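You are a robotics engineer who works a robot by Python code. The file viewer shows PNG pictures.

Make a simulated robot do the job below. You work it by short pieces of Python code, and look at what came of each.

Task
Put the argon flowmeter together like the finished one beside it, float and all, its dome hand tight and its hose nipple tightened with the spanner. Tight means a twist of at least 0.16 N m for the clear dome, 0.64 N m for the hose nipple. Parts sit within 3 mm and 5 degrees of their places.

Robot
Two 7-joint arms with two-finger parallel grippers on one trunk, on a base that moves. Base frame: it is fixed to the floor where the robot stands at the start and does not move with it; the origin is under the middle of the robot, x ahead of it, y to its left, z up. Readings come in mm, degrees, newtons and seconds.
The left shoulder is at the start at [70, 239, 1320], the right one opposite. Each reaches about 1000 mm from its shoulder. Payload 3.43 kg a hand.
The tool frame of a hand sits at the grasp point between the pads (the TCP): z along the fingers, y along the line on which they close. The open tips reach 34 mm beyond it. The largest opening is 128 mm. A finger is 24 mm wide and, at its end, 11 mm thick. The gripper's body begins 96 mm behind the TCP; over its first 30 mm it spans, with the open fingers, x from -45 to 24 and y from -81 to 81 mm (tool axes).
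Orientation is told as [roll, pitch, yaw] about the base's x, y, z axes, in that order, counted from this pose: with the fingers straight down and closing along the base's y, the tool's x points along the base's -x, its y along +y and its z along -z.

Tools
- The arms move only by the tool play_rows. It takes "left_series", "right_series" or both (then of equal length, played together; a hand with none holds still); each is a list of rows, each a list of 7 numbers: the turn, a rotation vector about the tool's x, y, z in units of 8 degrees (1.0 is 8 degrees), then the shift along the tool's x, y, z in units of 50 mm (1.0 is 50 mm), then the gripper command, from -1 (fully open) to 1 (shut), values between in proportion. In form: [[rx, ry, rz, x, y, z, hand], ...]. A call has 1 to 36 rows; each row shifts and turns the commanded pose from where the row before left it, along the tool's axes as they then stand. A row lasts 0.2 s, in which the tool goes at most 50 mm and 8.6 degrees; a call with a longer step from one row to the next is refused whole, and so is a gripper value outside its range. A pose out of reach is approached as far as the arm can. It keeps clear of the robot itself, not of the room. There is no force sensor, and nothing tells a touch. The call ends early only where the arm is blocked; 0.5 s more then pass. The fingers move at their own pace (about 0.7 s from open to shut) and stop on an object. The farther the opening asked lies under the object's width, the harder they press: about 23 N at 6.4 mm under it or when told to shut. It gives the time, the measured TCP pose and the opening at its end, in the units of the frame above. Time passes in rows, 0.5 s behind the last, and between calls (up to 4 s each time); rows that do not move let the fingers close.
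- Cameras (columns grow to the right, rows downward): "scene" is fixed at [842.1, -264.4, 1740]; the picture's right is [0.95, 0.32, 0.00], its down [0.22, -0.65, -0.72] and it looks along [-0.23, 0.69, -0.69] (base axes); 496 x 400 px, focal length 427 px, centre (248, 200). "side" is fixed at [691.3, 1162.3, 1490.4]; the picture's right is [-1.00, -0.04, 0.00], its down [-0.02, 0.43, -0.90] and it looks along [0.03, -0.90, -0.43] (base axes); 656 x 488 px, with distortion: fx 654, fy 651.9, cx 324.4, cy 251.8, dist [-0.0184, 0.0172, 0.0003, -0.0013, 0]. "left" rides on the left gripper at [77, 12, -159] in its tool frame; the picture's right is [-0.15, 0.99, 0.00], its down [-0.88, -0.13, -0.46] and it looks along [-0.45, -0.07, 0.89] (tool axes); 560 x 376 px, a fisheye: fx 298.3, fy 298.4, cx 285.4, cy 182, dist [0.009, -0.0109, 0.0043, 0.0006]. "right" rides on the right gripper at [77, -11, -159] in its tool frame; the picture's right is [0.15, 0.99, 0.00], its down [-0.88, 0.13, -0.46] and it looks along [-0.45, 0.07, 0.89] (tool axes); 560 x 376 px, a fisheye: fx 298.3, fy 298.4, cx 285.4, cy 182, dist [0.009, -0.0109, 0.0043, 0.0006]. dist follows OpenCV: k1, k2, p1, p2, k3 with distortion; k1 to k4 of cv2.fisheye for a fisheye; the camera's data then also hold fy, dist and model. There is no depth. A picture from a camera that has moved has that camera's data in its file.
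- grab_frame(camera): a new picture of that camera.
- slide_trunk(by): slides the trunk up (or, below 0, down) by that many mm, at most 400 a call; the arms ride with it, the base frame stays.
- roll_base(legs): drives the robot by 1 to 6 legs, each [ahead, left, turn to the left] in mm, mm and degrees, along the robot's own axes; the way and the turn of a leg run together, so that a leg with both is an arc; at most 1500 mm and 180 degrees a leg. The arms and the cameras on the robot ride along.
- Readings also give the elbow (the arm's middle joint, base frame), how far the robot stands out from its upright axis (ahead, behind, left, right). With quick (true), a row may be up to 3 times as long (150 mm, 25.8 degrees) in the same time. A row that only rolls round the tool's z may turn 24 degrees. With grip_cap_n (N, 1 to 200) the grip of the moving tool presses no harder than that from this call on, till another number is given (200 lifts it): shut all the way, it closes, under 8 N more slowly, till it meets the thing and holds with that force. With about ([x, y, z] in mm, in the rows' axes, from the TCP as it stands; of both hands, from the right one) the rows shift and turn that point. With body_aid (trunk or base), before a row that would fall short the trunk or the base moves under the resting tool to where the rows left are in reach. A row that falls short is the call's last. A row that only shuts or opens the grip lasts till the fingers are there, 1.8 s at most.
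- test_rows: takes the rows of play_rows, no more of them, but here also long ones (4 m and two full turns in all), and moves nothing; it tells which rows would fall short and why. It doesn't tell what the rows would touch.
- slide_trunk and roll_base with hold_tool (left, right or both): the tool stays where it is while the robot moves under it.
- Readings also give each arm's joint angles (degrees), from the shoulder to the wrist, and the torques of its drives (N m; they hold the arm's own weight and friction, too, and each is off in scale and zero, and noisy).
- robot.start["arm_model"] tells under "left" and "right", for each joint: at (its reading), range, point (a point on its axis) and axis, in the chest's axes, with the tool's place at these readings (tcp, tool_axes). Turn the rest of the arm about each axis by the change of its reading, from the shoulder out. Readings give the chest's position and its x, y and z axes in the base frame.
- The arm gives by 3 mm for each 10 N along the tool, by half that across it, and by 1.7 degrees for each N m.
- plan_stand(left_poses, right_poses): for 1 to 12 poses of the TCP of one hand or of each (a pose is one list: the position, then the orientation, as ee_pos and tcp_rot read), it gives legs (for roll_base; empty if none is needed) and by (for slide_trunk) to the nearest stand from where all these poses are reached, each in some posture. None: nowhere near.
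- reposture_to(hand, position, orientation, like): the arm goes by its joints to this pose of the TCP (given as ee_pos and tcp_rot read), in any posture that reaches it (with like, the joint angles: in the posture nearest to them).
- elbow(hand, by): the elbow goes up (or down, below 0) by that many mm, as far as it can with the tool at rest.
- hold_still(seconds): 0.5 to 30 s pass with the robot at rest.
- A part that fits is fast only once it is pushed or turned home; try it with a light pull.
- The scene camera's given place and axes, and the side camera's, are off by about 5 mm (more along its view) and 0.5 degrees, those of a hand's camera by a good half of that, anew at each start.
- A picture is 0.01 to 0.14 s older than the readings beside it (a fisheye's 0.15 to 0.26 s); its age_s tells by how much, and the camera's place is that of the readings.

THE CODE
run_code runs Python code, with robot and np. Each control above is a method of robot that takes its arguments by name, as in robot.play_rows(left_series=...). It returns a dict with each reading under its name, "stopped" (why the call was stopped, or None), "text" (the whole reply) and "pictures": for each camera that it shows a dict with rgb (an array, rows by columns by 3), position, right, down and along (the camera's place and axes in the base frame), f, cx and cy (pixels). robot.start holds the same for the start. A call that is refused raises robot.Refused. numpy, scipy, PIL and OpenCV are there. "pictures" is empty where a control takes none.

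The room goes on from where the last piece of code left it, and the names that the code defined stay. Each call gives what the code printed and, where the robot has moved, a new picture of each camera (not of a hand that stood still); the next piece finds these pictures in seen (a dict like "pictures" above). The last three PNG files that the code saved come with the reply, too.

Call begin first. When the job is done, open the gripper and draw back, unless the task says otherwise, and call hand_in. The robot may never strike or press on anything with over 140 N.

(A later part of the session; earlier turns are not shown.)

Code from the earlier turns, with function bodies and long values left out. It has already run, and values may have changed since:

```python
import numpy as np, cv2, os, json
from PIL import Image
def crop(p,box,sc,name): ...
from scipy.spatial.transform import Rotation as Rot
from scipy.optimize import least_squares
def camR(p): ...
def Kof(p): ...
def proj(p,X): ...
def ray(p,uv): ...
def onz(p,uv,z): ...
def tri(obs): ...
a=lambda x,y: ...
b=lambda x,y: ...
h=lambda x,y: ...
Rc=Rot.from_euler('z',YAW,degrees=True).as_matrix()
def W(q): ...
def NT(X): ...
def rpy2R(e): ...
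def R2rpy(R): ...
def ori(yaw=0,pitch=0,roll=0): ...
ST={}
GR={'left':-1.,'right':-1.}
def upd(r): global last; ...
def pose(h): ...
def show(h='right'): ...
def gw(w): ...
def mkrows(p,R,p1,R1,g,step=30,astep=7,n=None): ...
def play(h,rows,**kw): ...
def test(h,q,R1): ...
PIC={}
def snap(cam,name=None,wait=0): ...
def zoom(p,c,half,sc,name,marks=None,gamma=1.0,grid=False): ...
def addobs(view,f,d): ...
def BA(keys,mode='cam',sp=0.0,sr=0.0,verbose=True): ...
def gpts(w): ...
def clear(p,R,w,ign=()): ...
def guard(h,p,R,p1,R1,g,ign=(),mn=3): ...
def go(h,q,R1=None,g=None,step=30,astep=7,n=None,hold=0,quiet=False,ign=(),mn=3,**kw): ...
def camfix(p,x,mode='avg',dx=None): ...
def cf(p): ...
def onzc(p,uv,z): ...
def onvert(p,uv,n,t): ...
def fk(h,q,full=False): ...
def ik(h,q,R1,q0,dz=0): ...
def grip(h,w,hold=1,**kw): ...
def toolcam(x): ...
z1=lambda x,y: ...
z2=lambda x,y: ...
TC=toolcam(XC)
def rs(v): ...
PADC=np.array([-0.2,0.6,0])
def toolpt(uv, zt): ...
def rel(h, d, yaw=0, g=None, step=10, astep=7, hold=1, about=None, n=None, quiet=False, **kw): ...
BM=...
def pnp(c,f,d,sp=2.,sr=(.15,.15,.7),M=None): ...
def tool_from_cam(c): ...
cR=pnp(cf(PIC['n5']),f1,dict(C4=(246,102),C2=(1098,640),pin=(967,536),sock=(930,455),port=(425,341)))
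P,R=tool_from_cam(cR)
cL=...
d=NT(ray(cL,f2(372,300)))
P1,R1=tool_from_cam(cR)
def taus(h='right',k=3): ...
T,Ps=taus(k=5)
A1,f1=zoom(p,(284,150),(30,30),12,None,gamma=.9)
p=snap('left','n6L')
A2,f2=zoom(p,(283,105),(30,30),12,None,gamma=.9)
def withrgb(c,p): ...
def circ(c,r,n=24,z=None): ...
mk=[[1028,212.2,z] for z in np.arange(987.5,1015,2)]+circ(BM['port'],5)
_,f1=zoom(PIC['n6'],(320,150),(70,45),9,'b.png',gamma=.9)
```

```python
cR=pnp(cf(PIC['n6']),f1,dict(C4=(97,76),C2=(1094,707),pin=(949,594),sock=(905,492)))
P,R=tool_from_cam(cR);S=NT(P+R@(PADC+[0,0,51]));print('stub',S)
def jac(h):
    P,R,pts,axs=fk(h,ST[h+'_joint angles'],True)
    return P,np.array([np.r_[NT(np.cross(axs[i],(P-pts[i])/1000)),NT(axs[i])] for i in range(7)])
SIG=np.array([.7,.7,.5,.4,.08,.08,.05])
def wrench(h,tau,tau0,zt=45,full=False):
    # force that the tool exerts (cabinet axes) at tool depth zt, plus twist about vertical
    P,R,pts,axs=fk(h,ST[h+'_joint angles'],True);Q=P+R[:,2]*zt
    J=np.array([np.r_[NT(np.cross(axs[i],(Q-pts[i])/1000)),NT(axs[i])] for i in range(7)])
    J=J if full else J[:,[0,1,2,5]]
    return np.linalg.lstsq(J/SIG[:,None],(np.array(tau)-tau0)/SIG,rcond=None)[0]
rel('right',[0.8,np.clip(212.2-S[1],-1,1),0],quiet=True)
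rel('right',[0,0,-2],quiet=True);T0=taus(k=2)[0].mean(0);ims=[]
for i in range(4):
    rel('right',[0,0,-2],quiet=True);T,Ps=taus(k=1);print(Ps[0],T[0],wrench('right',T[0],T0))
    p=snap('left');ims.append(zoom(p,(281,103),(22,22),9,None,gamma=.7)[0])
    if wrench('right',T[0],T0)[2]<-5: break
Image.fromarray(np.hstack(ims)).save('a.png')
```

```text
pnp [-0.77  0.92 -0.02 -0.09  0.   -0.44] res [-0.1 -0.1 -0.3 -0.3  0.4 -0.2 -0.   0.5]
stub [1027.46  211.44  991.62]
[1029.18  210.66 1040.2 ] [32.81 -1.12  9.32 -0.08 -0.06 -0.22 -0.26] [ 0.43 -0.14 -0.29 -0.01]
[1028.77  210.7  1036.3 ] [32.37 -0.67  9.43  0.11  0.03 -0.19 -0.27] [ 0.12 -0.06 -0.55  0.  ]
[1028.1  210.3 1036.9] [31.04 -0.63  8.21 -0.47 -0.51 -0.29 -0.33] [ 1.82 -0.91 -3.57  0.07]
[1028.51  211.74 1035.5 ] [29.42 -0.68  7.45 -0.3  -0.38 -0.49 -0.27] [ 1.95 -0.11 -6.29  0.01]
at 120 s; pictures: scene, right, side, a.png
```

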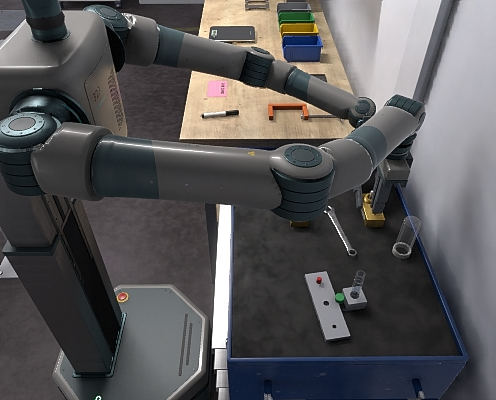

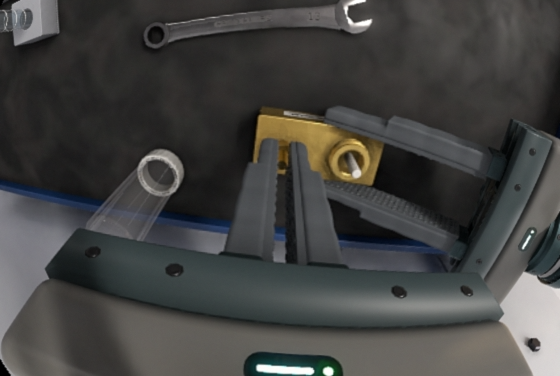

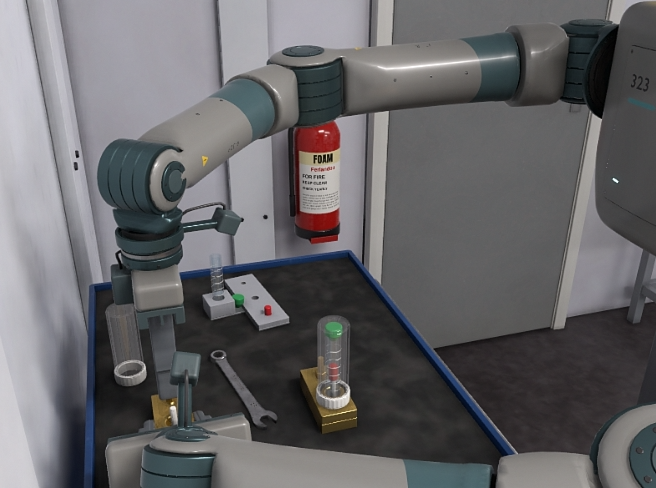

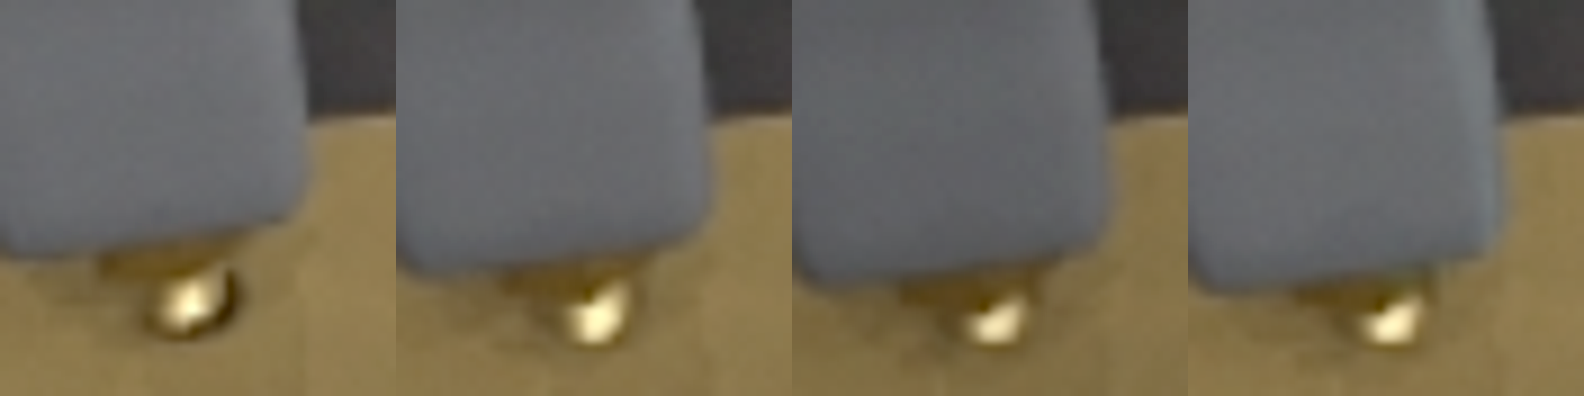

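```python
def roll(h,deg,dz=0,per=12,g=None,hold=0,**kw):
    n=int(np.ceil(abs(deg)/per-1e-9)); g=GR[h] if g is None else g
    return play(h,[[0,0,deg/n/8,0,0,dz/n/50,g]]*n+[[0,0,0,0,0,0,g]]*hold,**kw)
def rep(h='right',T0_=None,zt=45):
    p,R=pose(h);t=np.array(ST[h+'_joint torques'])
    print('p',NT(p).round(1),'rpy',R2rpy(Rc.T@R).round(1),'q7',ST[h+'_joint angles'][6],'w',ST[h+'_grip_width'],'tau',t,'F',wrench(h,t,T0 if T0_ is None else T0_,zt))
ims=[]
for i in range(4):
    roll('right',45,0.2,hold=1);rep()
    p=snap('left');ims.append(zoom(p,(281,103),(22,22),9,None,gamma=.7)[0])
    if abs(ST['right_joint torques'][6]-T0[6])>.6: break
Image.fromarray(np.hstack(ims)).save('a.png')
```

```text
p [1029.3  210.3 1035.3] rpy [  0.5   0.  -45. ] q7 -84.4 w 6.8 tau [29.63 -0.69  8.16 -0.28 -0.11 -0.29 -0.23] F [ 0.79 -0.07 -4.91 -0.04]
p [1028.9  210.1 1034.9] rpy [  0.    0.  -89.8] q7 -39.8 w 6.6 tau [30.51 -1.64  7.95 -0.48 -0.43 -1.16 -0.16] F [ 3.62  1.57 -5.85 -0.1 ]
p [1028.5  211.4 1034. ] rpy [   0.     0.3 -134.9] q7 5.6 w 6.7 tau [30.24 -0.86  8.32 -0.91 -0.58 -0.66 -0.26] F [ 2.91 -0.07 -5.01 -0.01]
p [1028.4  211.9 1032.5] rpy [  -0.1   -0.1 -179.7] q7 50.1 w 7.0 tau [30.53 -0.61  7.87 -0.58 -0.39 -0.53 -0.21] F [ 2.11 -0.09 -4.77 -0.06]
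at 126 s; pictures: scene, right, side, a.png
```

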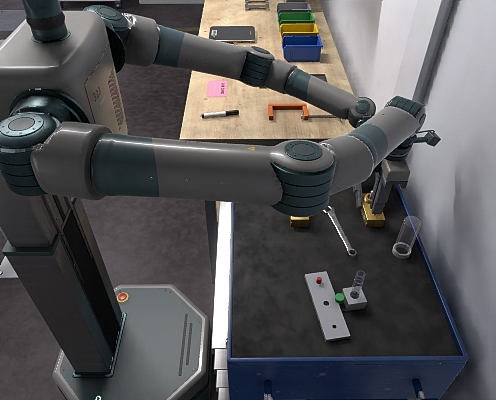

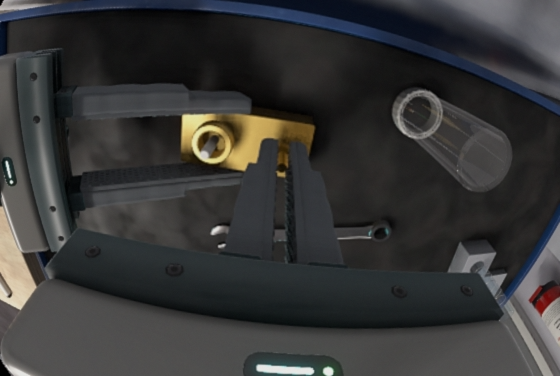

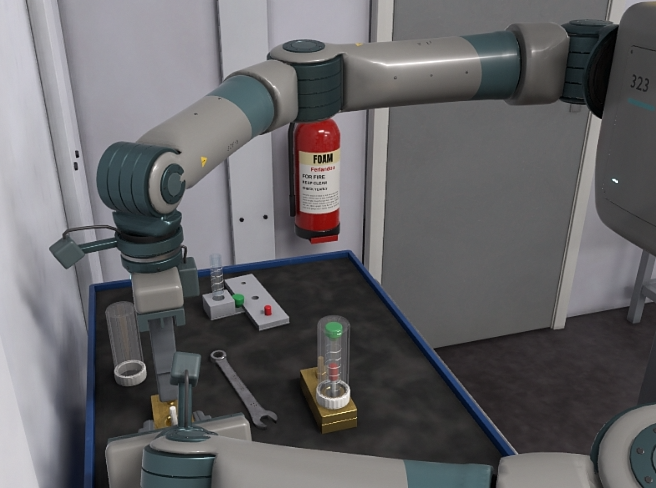

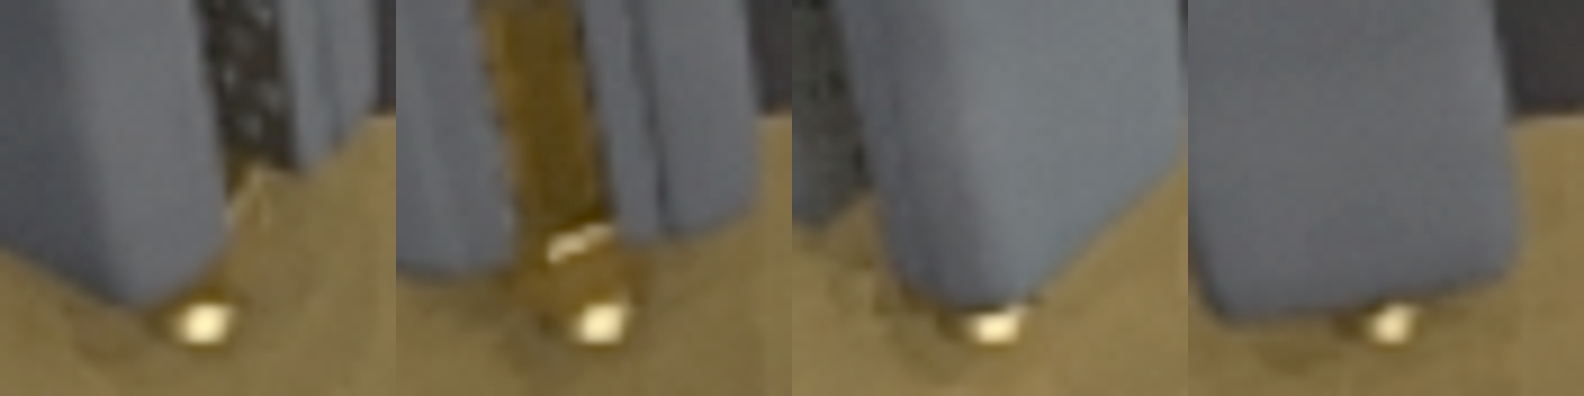

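```python
rel('right',[-0.6,0,0],quiet=True,hold=0)
ims=[]
for i in range(2):
    roll('right',45,0.2,hold=1);rep()
    p=snap('left');ims.append(zoom(p,(281,97),(22,28),9,None,gamma=.7)[0])
for i in range(2):
    rel('right',[0,0,2.5],quiet=True);rep()
    p=snap('left');ims.append(zoom(p,(281,97),(22,28),9,None,gamma=.7)[0])
Image.fromarray(np.hstack(ims)).save('a.png')
```

```text
p [1028.2  211.8 1032.3] rpy [ -0.2   0.  134.8] q7 95.9 w 6.9 tau [29.5  -1.22  7.58 -0.59 -0.02 -0.11 -0.2 ] F [ 0.19 -0.39 -5.21 -0.07]
p [1028.   211.8 1032. ] rpy [-0.3 -0.1 90. ] q7 140.7 w 6.9 tau [29.36 -0.84  7.52 -0.47  0.02 -0.07 -0.27] F [ 0.   -0.46 -5.32 -0.01]
p [1028.   211.8 1032. ] rpy [-0.2 -0.1 90. ] q7 140.8 w 6.9 tau [33.13 -0.06  9.35 -0.1   0.04  0.12 -0.25] F [-0.58 -0.95  0.75 -0.02]
p [1028.1  210.3 1032.6] rpy [-0.1 -0.1 90.1] q7 140.7 w 7.3 tau [37.37 -0.19 10.56 -1.14 -0.35  0.19 -0.32] F [ 0.34 -2.02  6.38  0.05]
at 131 s; pictures: scene, right, side, a.png
```

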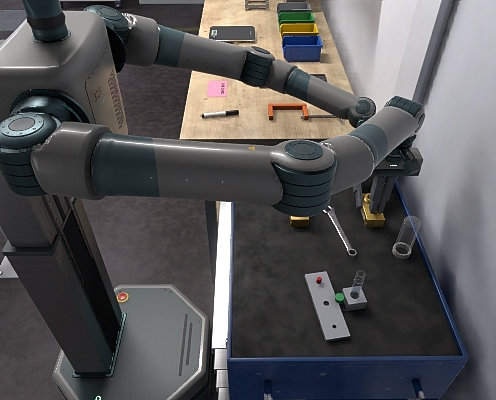

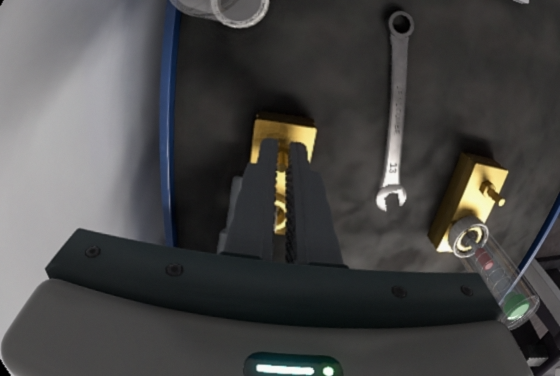

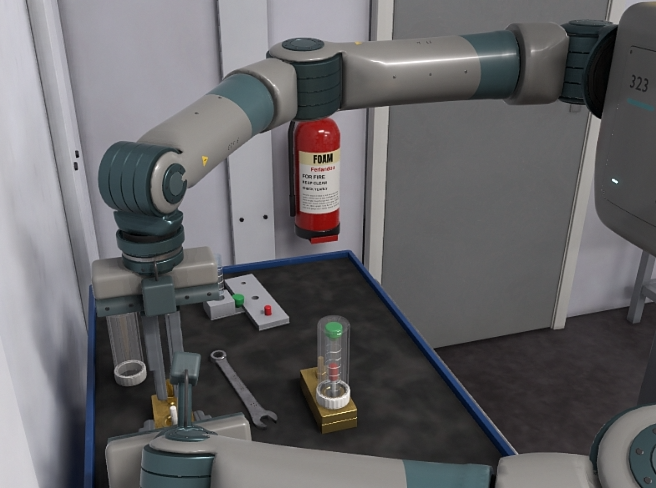

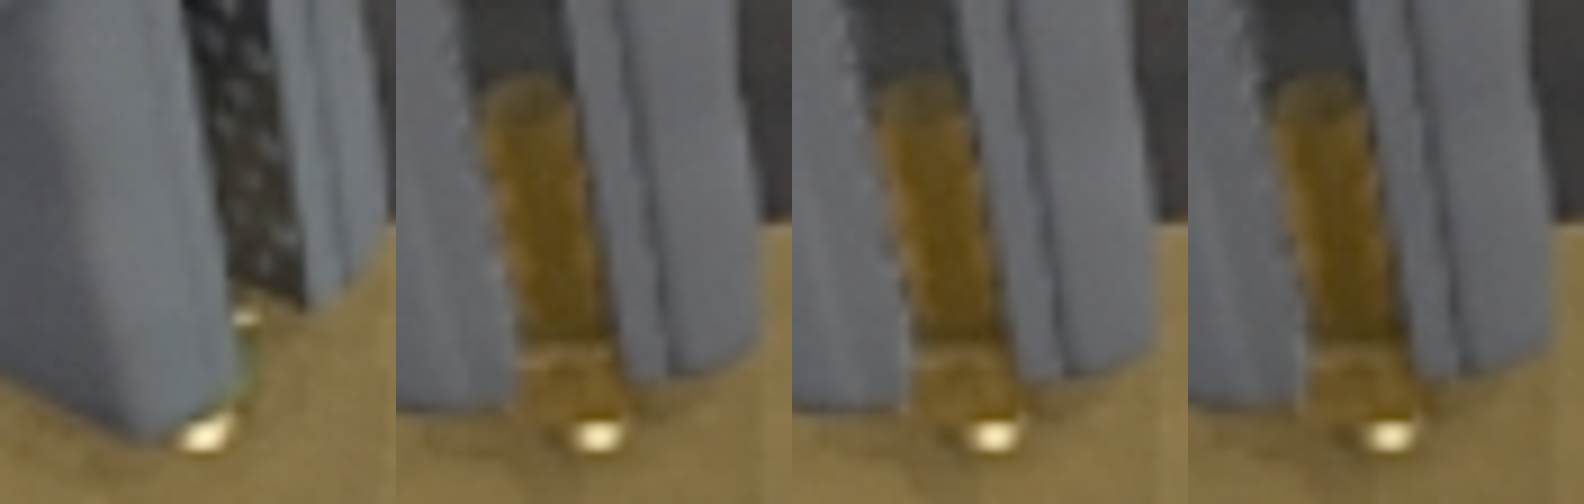

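```python
rel('right',[0,0,-2.7],quiet=True);rep()
grip('right',22);rel('right',[0,0,2.5],quiet=True,hold=0)
roll('right',-180,per=22.5,hold=1);rep()
p=snap('left','n7L',wait=.5);A,f2=zoom(withrgb(cL,p),(281,97),(28,28),16,'a.png',gamma=.7,marks=[[1028,212.2,z] for z in np.arange(987.5,1025,5)])
roll('right',-90,per=22.5,hold=1);rep()
p=snap('right','n7',wait=.5);A,f1=zoom(p,(284,155),(30,30),14,'b.png',gamma=.8)
```

```text
p [1028.4  210.2 1032.9] rpy [-0.1 -0.2 90.1] q7 140.6 w 7.2 tau [34.07  0.06  9.59 -1.24 -0.64 -0.26 -0.33] F [ 2.16 -1.39  1.01  0.06]
p [1028.8  210.2 1035.2] rpy [ -0.    0.2 -90.1] q7 -39.2 w 21.6 tau [32.88 -1.41  8.86  0.51 -0.11 -0.11 -0.31] F [ 0.23 -0.46 -0.5   0.06]
a.png origin 253 69 scale 16
p [1028.7  210.2 1035.9] rpy [ 0.2 -0.2  0. ] q7 -129.3 w 21.6 tau [31.84 -1.22  9.21 -0.19  0.04 -0.21 -0.26] F [ 0.17  0.04 -1.35 -0.01]
b.png origin 254 125 scale 14
at 138 s; pictures: scene, right, side, a.png, b.png
```

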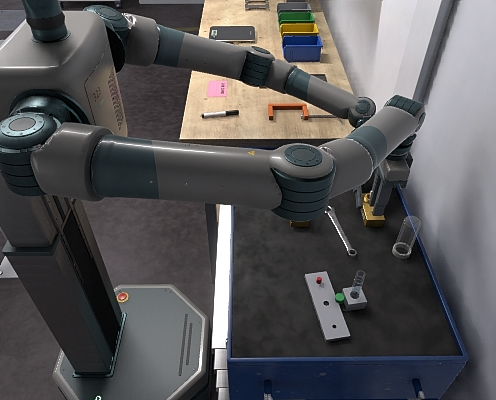

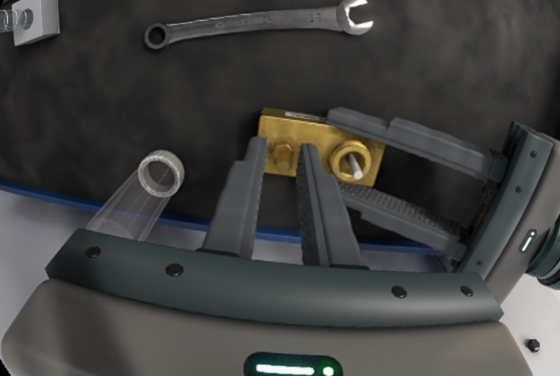

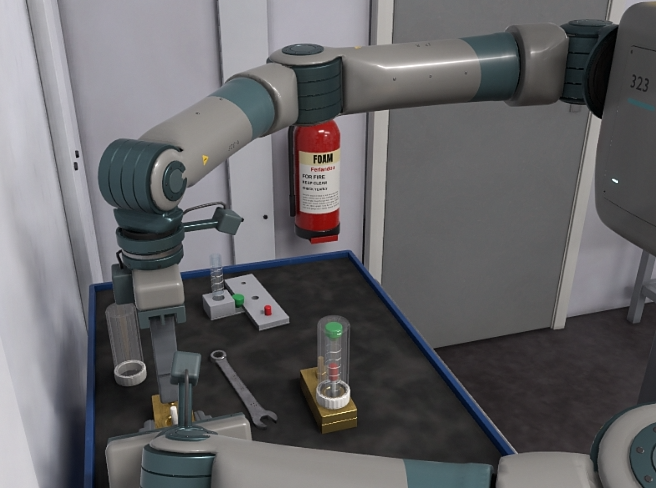

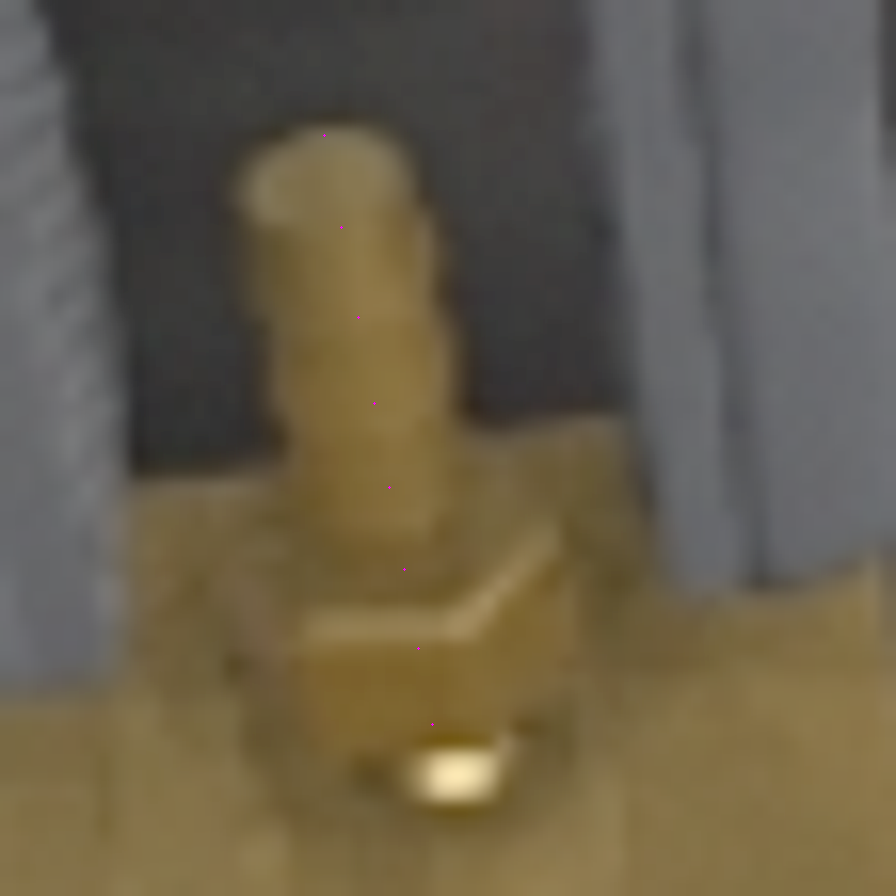

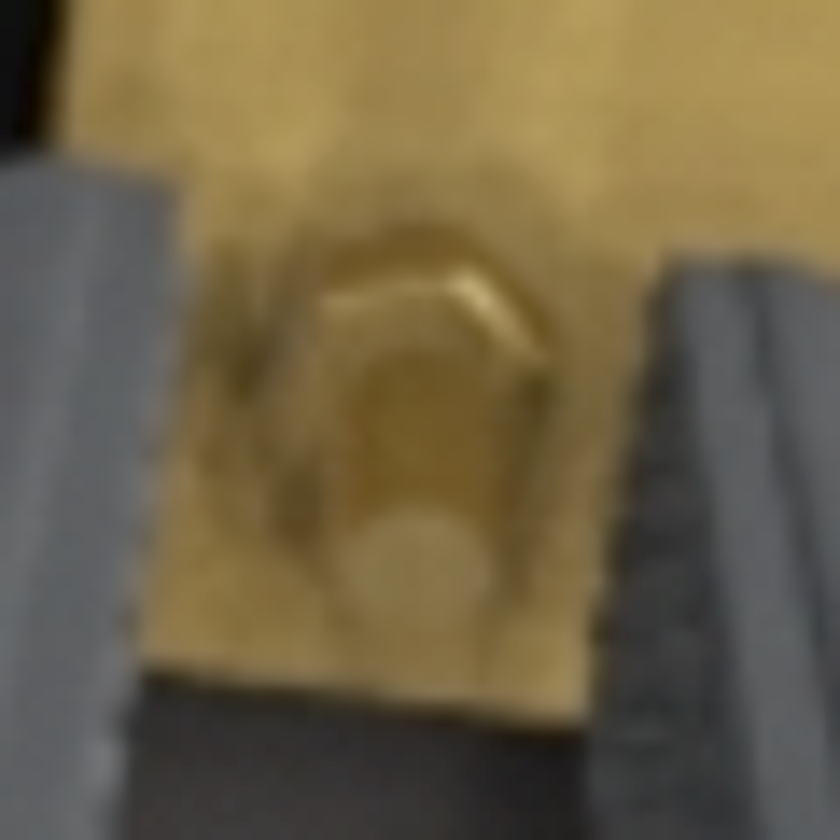

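```python
def nipstroke(total=270,dz=1.2,seg=45):
    grip('right',None);rep()
    for i in range(total//seg):
        roll('right',seg,dz*seg/total,per=15,hold=0);rep()
    grip('right',22)
    roll('right',-(total-90),per=22.5,hold=1)
    p=snap('left',wait=.5);A,f=zoom(withrgb(cL,p),(281,97),(22,28),12,None,gamma=.7,marks=[[1028,212.2,z] for z in np.arange(987.5,1025,5)])
    roll('right',-90,per=22.5,hold=0)
    return A
A0=zoom(withrgb(cL,PIC['n7L']),(281,97),(22,28),12,None,gamma=.7,marks=[[1028,212.2,z] for z in np.arange(987.5,1025,5)])[0]
rel('right',[0,0.4,0],quiet=True,hold=0)
A1=nipstroke()
Image.fromarray(np.hstack([A0,A1])).save('a.png')
```

```text
p [1028.9  211.  1035.9] rpy [ 0.2 -0.1  0. ] q7 -129.4 w 6.2 tau [32.31  0.73  8.5  -0.83 -0.58  0.22 -0.29] F [ 0.89 -2.54 -1.1   0.02]
p [1028.7  210.8 1035.8] rpy [  0.2  -0.1 -45. ] q7 -84.2 w 6.2 tau [32.34  0.66  8.36  0.38 -0.01  0.29 -0.15] F [-0.85 -1.53 -0.81 -0.11]
p [1028.7  210.7 1035.6] rpy [  0.    0.2 -89.9] q7 -39.5 w 6.2 tau [33.4  -0.05  8.56 -0.3  -0.56 -0.26 -0.23] F [ 1.87 -1.16 -0.71 -0.03]
p [1028.6  211.  1035.4] rpy [  -0.1    0.  -135.1] q7 5.7 w 6.2 tau [33.06 -0.29  8.74 -1.21 -0.64 -0.24 -0.23] F [ 2.12 -1.42 -0.91 -0.04]
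p [1027.9  211.9 1035. ] rpy [  -0.3    0.  -179.9] q7 50.5 w 6.2 tau [32.52 -0.07  8.55 -1.01 -0.74 -0.22 -0.23] F [ 2.32 -1.65 -1.65 -0.03]
p [1028.1  212.1 1034.8] rpy [ -0.1   0.  134.9] q7 95.6 w 6.2 tau [32.31  0.04  7.98 -1.31 -0.78 -0.29 -0.2 ] F [ 2.64 -1.62 -2.55 -0.07]
p [1028.5  212.2 1034.6] rpy [-0.  -0.2 90.1] q7 140.3 w 6.2 tau [32.    0.04  8.16 -1.29 -0.56 -0.27 -0.3 ] F [ 2.02 -1.24 -2.53  0.02]
at 151 s; pictures: scene, side, a.png
```

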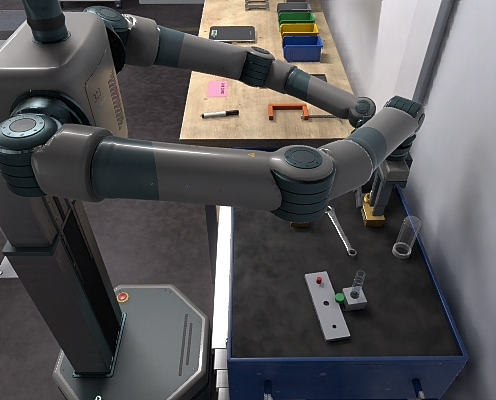

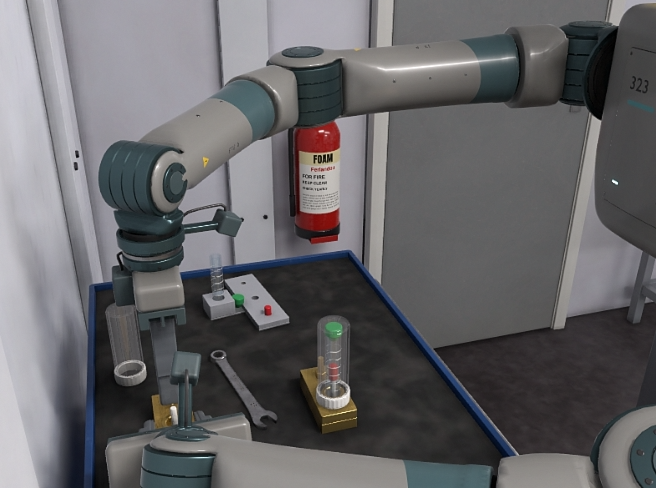

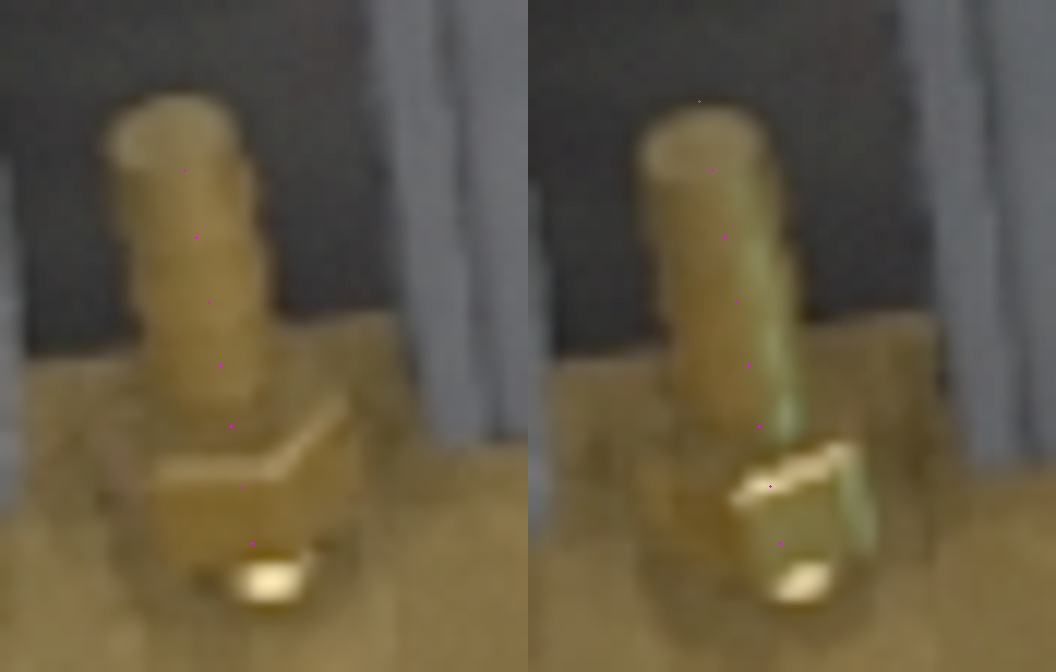

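```python
rel('right',[-0.6,0.5,0.3],quiet=True,hold=0)
A2=nipstroke(dz=.95,seg=90);print()
A3=nipstroke(dz=.95,seg=45)
Image.fromarray(np.hstack([A1,A2,A3])).save('a.png')
```

```text
p [1027.7  211.4 1033.5] rpy [ 0.4 -0.1 -0.1] q7 -129.1 w 5.9 tau [31.85 -0.05  8.6  -0.36  0.07  0.32 -0.31] F [-1.08 -1.43 -0.99  0.03]
p [1027.3  210.6 1033.9] rpy [  0.3   0.1 -90.1] q7 -38.9 w 5.9 tau [31.66 -0.32  8.37 -0.73 -0.06  0.31 -0.2 ] F [-0.65 -1.68 -1.47 -0.07]
p [1027.4  210.5 1033.6] rpy [ -0.2   0.1 179.9] q7 50.8 w 5.9 tau [32.19  0.56  8.94 -0.28 -0.09  0.48 -0.16] F [-1.02 -2.19 -0.1  -0.11]
p [1028.1  213.2 1032. ] rpy [-0.1  0.1 89.9] q7 140.9 w 5.9 tau [30.69 -0.08  7.54  0.1   0.08  0.24 -0.3 ] F [-0.94 -1.2  -3.35  0.03]

p [1027.3  211.9 1032.1] rpy [ 0.2 -0.2  0.1] q7 -129.1 w 6.3 tau [31.89 -1.68  9.02  0.91  0.29  0.06 -0.24] F [-1.24 -0.04 -0.88 -0.02]
p [1027.2  212.  1031.9] rpy [  0.   -0.2 -45. ] q7 -84.2 w 6.3 tau [32.81 -1.78  9.5  -0.27 -0.03 -0.59 -0.22] F [ 1.22  0.92 -0.75 -0.05]
p [1027.4  211.8 1031.8] rpy [  0.    0.4 -89.9] q7 -39.5 w 6.3 tau [32.11  0.08  9.24 -0.05 -0.22 -0.46 -0.19] F [ 1.43  0.08 -1.61 -0.08]
p [1027.3  211.9 1031.6] rpy [  -0.2    0.3 -135.1] q7 5.8 w 6.3 tau [31.86 -0.29  8.51  0.26  0.03  0.18 -0.18] F [-0.72 -1.06 -1.34 -0.08]
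p [1028.7  210.8 1031.7] rpy [ -0.1   0.1 179.9] q7 50.8 w 6.3 tau [32.94 -0.19  8.54 -0.54 -0.37 -0.08 -0.21] F [ 1.   -1.27 -0.82 -0.06]
p [1028.7  210.9 1031.5] rpy [ -0.1   0.1 135.2] q7 95.8 w 6.3 tau [32.48  0.05  8.54 -1.06 -0.49  0.01 -0.24] F [ 1.17 -1.79 -1.22 -0.03]
p [1028.8  210.8 1031.3] rpy [-0.1 -0.1 89.9] q7 140.8 w 6.3 tau [30.52 -0.07  7.75 -1.09 -0.49  0.04 -0.19] F [ 1.12 -1.84 -4.01 -0.08]
at 175 s; pictures: scene, right, side, a.png
```

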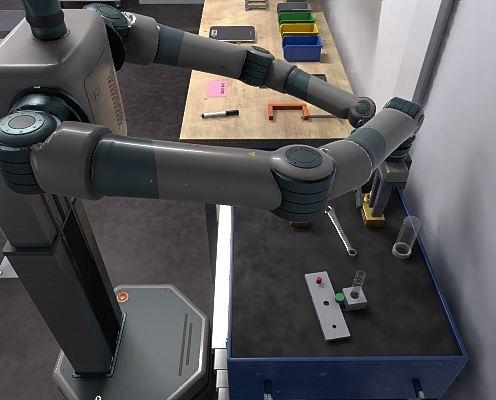

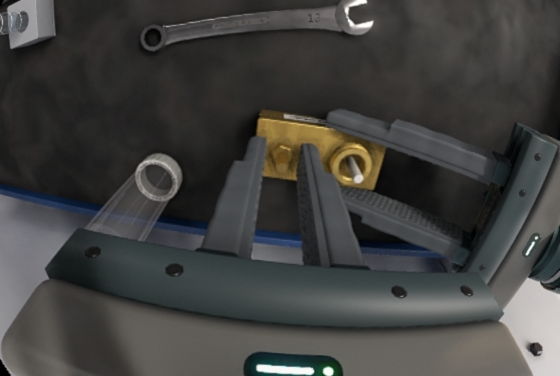

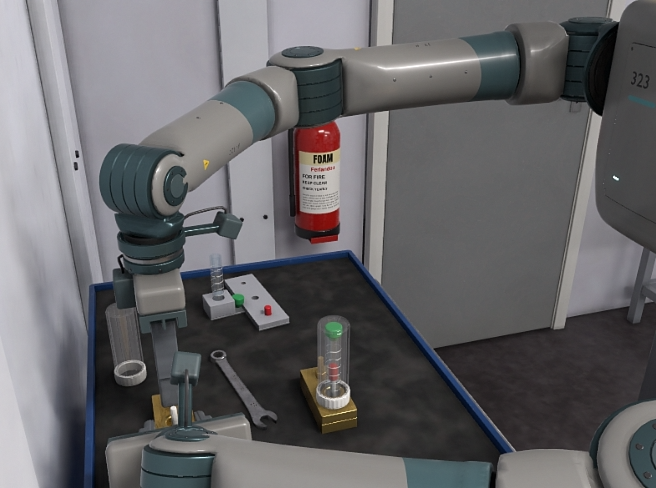

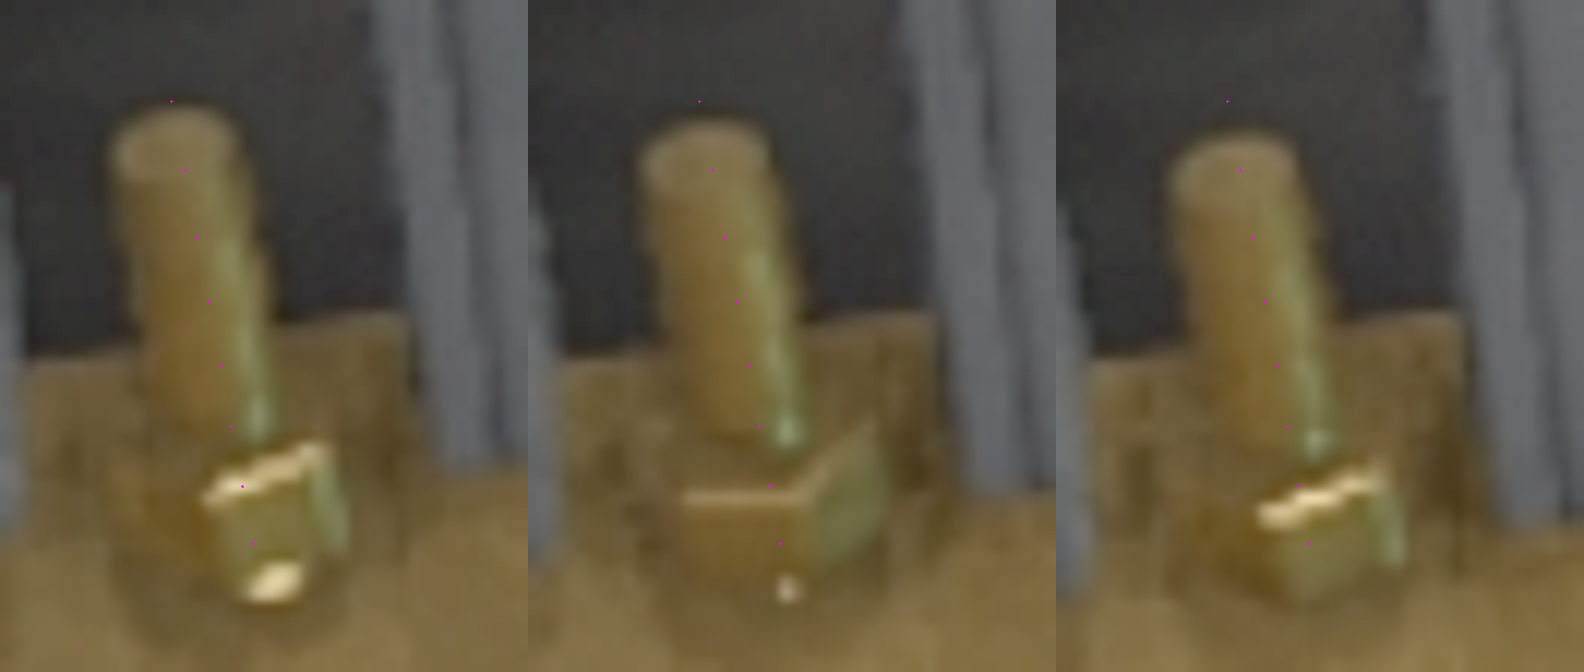

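```python
rel('right',[0,0.3,2],quiet=True,hold=0)
A4=nipstroke(dz=.8,seg=30)
Image.fromarray(np.hstack([A2,A3,A4])).save('a.png')
```

```text
p [1028.5  210.9 1032. ] rpy [ 0.3 -0.1 -0.2] q7 -129.1 w 6.5 tau [32.14 -1.13  8.51  0.73  0.21  0.03 -0.27] F [-0.92 -0.22 -1.19  0.01]
p [1028.6  211.1 1031.9] rpy [  0.1   0.  -29.9] q7 -99.2 w 6.5 tau [32.87 -0.34  8.79  1.09  0.17  0.18 -0.25] F [-1.19 -0.73  0.1  -0.  ]
p [1028.9  211.  1031.8] rpy [  0.1   0.2 -60.1] q7 -69.4 w 6.5 tau [32.6  -0.02  9.18 -0.55 -0.36 -0.23 -0.17] F [ 1.31 -0.84 -0.83 -0.1 ]
p [1028.8  211.1 1031.7] rpy [  0.1   0.1 -90.2] q7 -39.1 w 6.5 tau [31.41 -2.34  8.86  0.64  0.51 -0.2  -0.24] F [-1.18  1.08 -1.87 -0.03]
p [1028.7  211.3 1031.6] rpy [   0.2    0.1 -120.4] q7 -8.4 w 6.5 tau [31.83 -2.23  9.11  0.77  0.61 -0.3  -0.22] F [-1.21  1.52 -1.34 -0.05]
p [1028.7  211.3 1031.5] rpy [   0.1    0.2 -149.9] q7 20.9 w 6.5 tau [31.95 -2.45  8.97  0.74  0.61 -0.24 -0.17] F [-1.34  1.37 -1.26 -0.1 ]
p [1028.5  211.2 1031.4] rpy [ -0.1   0.3 179.9] q7 51.2 w 6.5 tau [31.54 -3.23  9.06  1.04  0.74 -0.24 -0.21] F [-1.74  1.74 -1.55 -0.05]
p [1027.1  211.5 1031.5] rpy [ -0.1   0.1 149.8] q7 81.0 w 6.5 tau [33.25 -1.53  8.97 -0.39 -0.03 -0.65 -0.2 ] F [ 1.4   0.99 -0.86 -0.07]
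p [1027.   211.4 1031.4] rpy [ -0.3   0.1 120. ] q7 111.2 w 6.5 tau [33.57 -2.17 10.47  0.23  0.49 -0.07 -0.25] F [-1.42  0.66  2.17 -0.02]
p [1027.1  211.5 1031.3] rpy [-0.2 -0.1 89.7] q7 141.2 w 6.5 tau [33.75 -2.95 10.17  0.23  0.52 -0.18 -0.18] F [-1.23  1.06  1.88 -0.09]
at 191 s; pictures: scene, side, a.png
```

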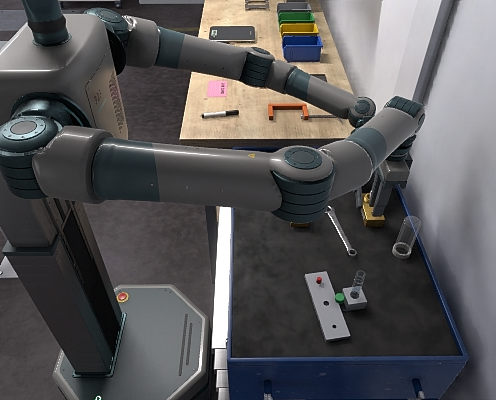

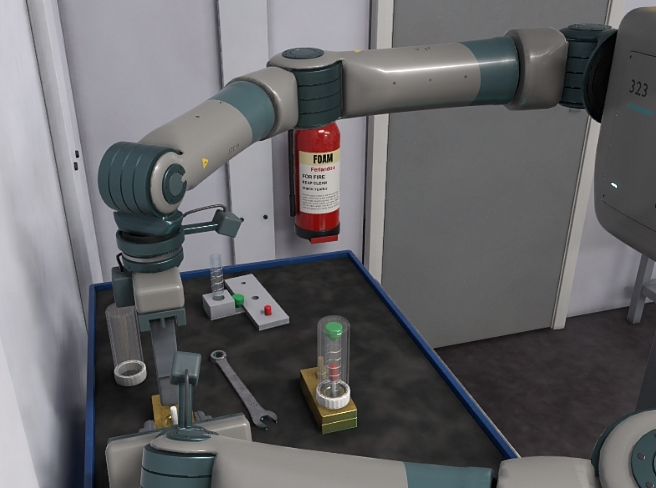

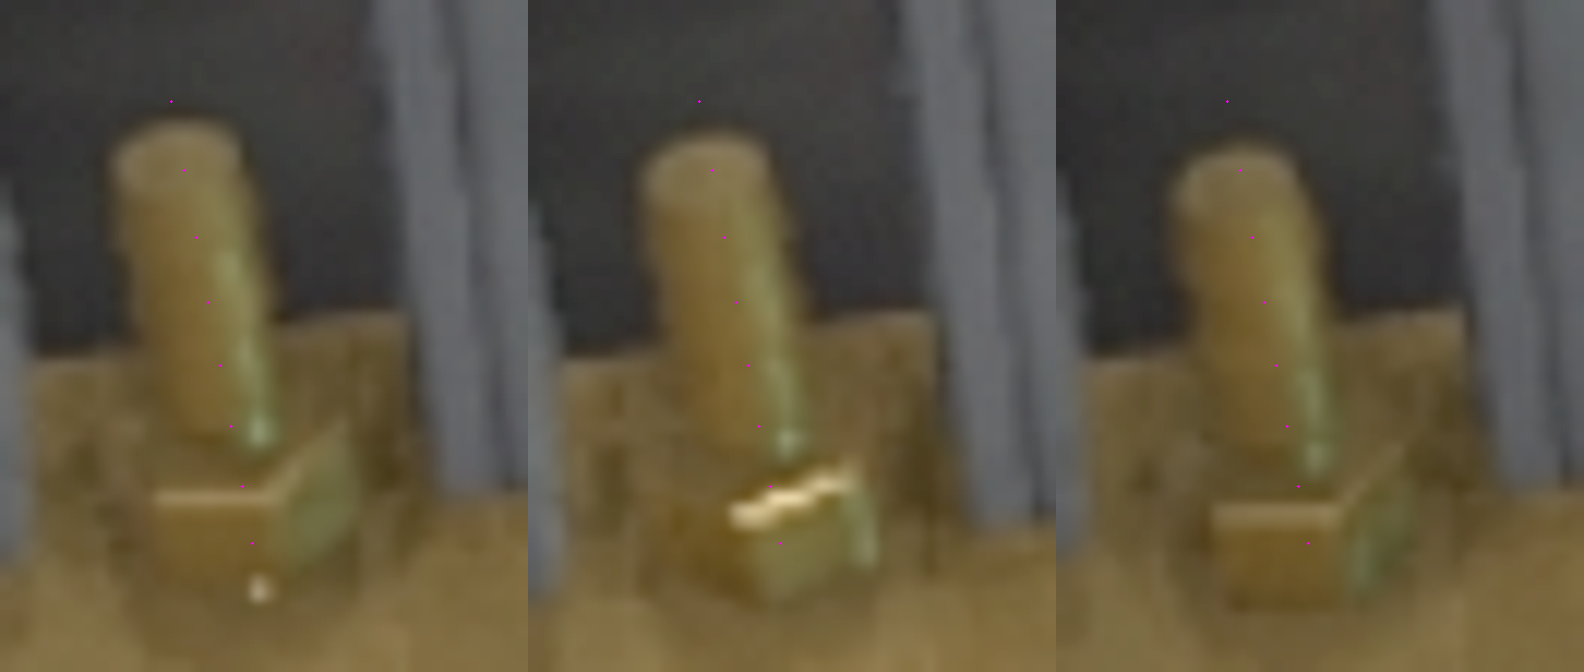

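```python
A5=nipstroke(dz=.8,seg=30)
Image.fromarray(np.hstack([A3,A4,A5])).save('a.png')
```

```text
p [1028.   211.9 1032.3] rpy [ 0.2 -0.3  0.2] q7 -129.1 w 6.3 tau [32.55  0.17  9.5  -0.07 -0.3  -0.15 -0.32] F [ 0.91 -0.88 -0.38  0.05]
p [1027.9  212.1 1032.2] rpy [  0.1  -0.4 -30. ] q7 -98.8 w 6.3 tau [31.84  0.28  8.11  0.64  0.22  0.37 -0.18] F [-1.64 -1.26 -1.34 -0.08]
p [1028.   212.  1032.1] rpy [  0.3  -0.2 -60. ] q7 -69.0 w 6.3 tau [32.62 -0.26  8.93 -0.89 -0.43 -0.05 -0.25] F [ 1.13 -1.46 -0.71 -0.02]
p [1027.3  211.  1031.7] rpy [  0.3   0.1 -90.1] q7 -38.8 w 6.3 tau [31.19 -0.21  8.57  0.27  0.12  0.4  -0.25] F [-1.45 -1.46 -1.56 -0.02]
p [1027.3  210.6 1031.9] rpy [   0.     0.1 -120.1] q7 -9.1 w 6.2 tau [33.11 -1.99  9.13 -0.76 -0.08 -0.83 -0.22] F [ 1.97  1.38 -1.16 -0.06]
p [1027.8  211.3 1032. ] rpy [   0.2    0.3 -150.2] q7 21.4 w 6.2 tau [33.85 -0.38  9.82 -0.32  0.04 -0.06 -0.16] F [-0.14 -0.47  1.65 -0.11]
p [1027.8  211.2 1032. ] rpy [ -0.2   0.4 179.8] q7 51.3 w 6.2 tau [33.13 -0.66  8.93  0.11  0.08 -0.48 -0.18] F [ 0.69  0.73 -0.7  -0.09]
p [1027.8  211.2 1032. ] rpy [ -0.1   0.3 149.7] q7 81.2 w 6.2 tau [32.66 -0.73  8.54 -0.26 -0.18 -0.03 -0.17] F [ 0.38 -0.96 -0.92 -0.09]
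p [1027.7  211.1 1031.9] rpy [ -0.2  -0.  119.9] q7 111.0 w 6.2 tau [32.63 -1.17  9.53 -1.13 -0.12 -0.21 -0.19] F [ 0.71 -0.38 -0.18 -0.09]
p [1027.9  211.4 1031.9] rpy [-0.2  0.  90. ] q7 140.9 w 6.2 tau [33.24 -0.1   7.97 -0.42 -0.4  -0.45 -0.18] F [ 1.96 -0.43 -1.67 -0.09]
at 206 s; pictures: scene, side, a.png
```

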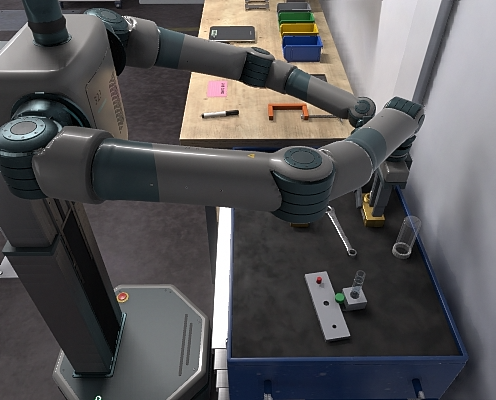

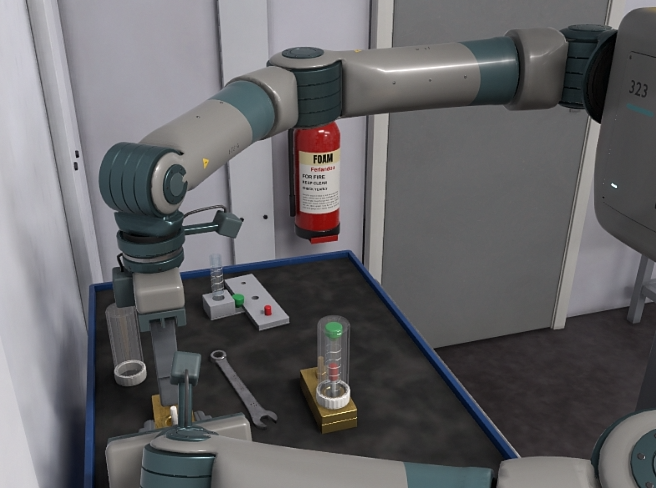

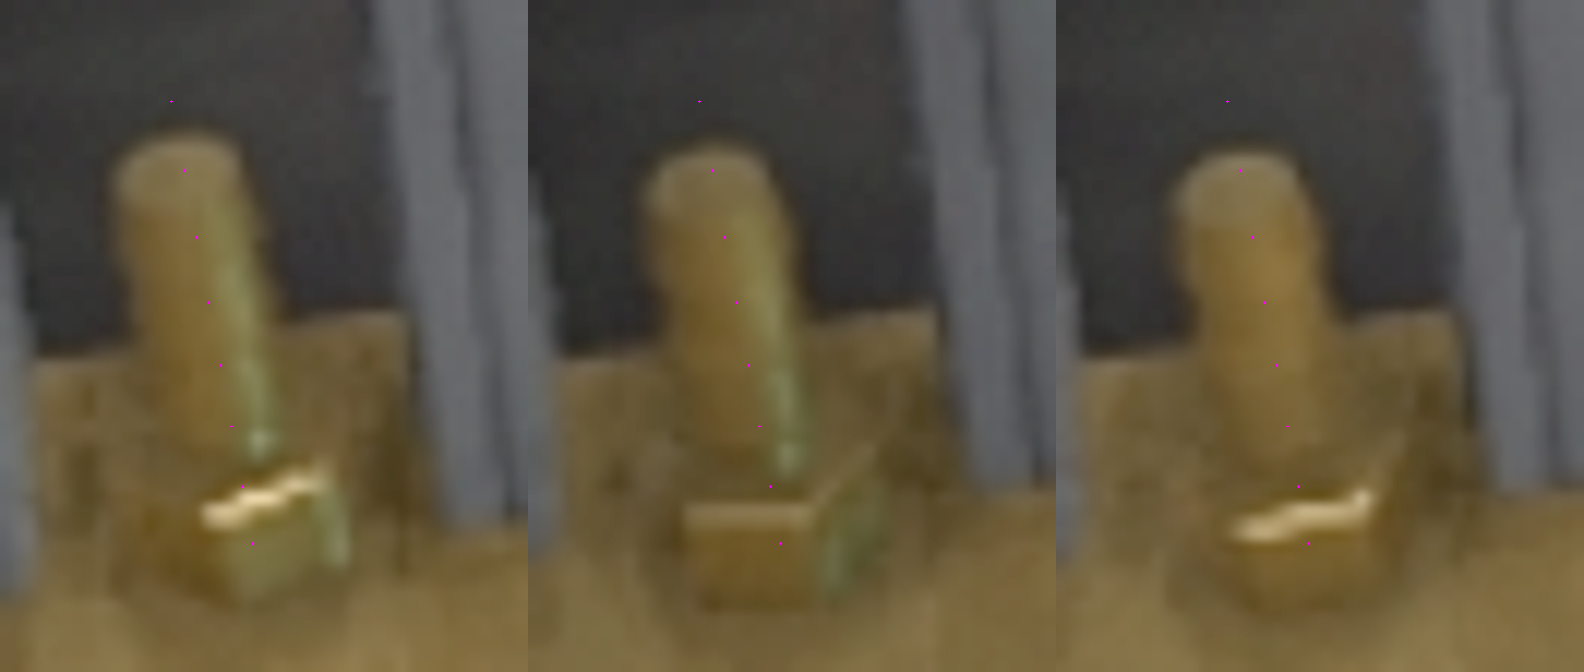

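```python
def rect(c,ctr,z,half,sc,name=None,gamma=.8,marks=None):
    # top view of plane z: picture right = -t ... as seen from above with +n up
    hn,ht=(half,half) if np.isscalar(half) else half
    nn_=ctr[0]+hn-(np.arange(int(2*hn*sc))+.5)/sc; tt_=ctr[1]+ht-(np.arange(int(2*ht*sc))+.5)/sc
    N,T=np.meshgrid(nn_,tt_,indexing='ij');Q=np.stack([N,T,np.full_like(N,z)],-1).reshape(-1,3)@Rc.T
    uv=proj(c,Q).reshape(N.shape+(2,)).astype(np.float32)
    A=cv2.remap(c['rgb'],uv[...,0],uv[...,1],cv2.INTER_CUBIC);A=np.ascontiguousarray((255*(A/255.)**gamma).astype(np.uint8))
    for m in (marks or []): cv2.circle(A,(int(round((ctr[1]+ht-m[1])*sc-.5)),int(round((ctr[0]+hn-m[0])*sc-.5))),2,(255,0,255),-1)
    if name: Image.fromarray(A).save(name)
    return A,(lambda x,y:np.array([ctr[0]+hn-(y+.5)/sc,ctr[1]+ht-(x+.5)/sc,z]))
pR=snap('right','n8',wait=.5);pL=snap('left','n8L');show()
roll('right',90,per=22.5,hold=1);pR2=snap('right','n9',wait=.5);pL2=snap('left','n9L')
A1,g1=rect(cf(pR),[1028,212],995,16,16);A2,g2=rect(cf(pR2),[1028,212],995,16,16);A3,g3=rect(withrgb(cL,pL2),[1028,212],995,16,16)
Image.fromarray(np.hstack([A1,A2,A3])).save('a.png')
```

```text
right t 206.4 nt [1028.72  211.14 1032.2 ] rpy [ 0.4  -0.1  -0.06] w 22.1 q [88.3, 10.9, -94.6, 61.7, -89.2, 84.3, -129.0] tau [32.19, -1.21, 8.89, 0.42, -0.03, -0.24, -0.23]
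at 208 s; pictures: scene, right, side, a.png
```

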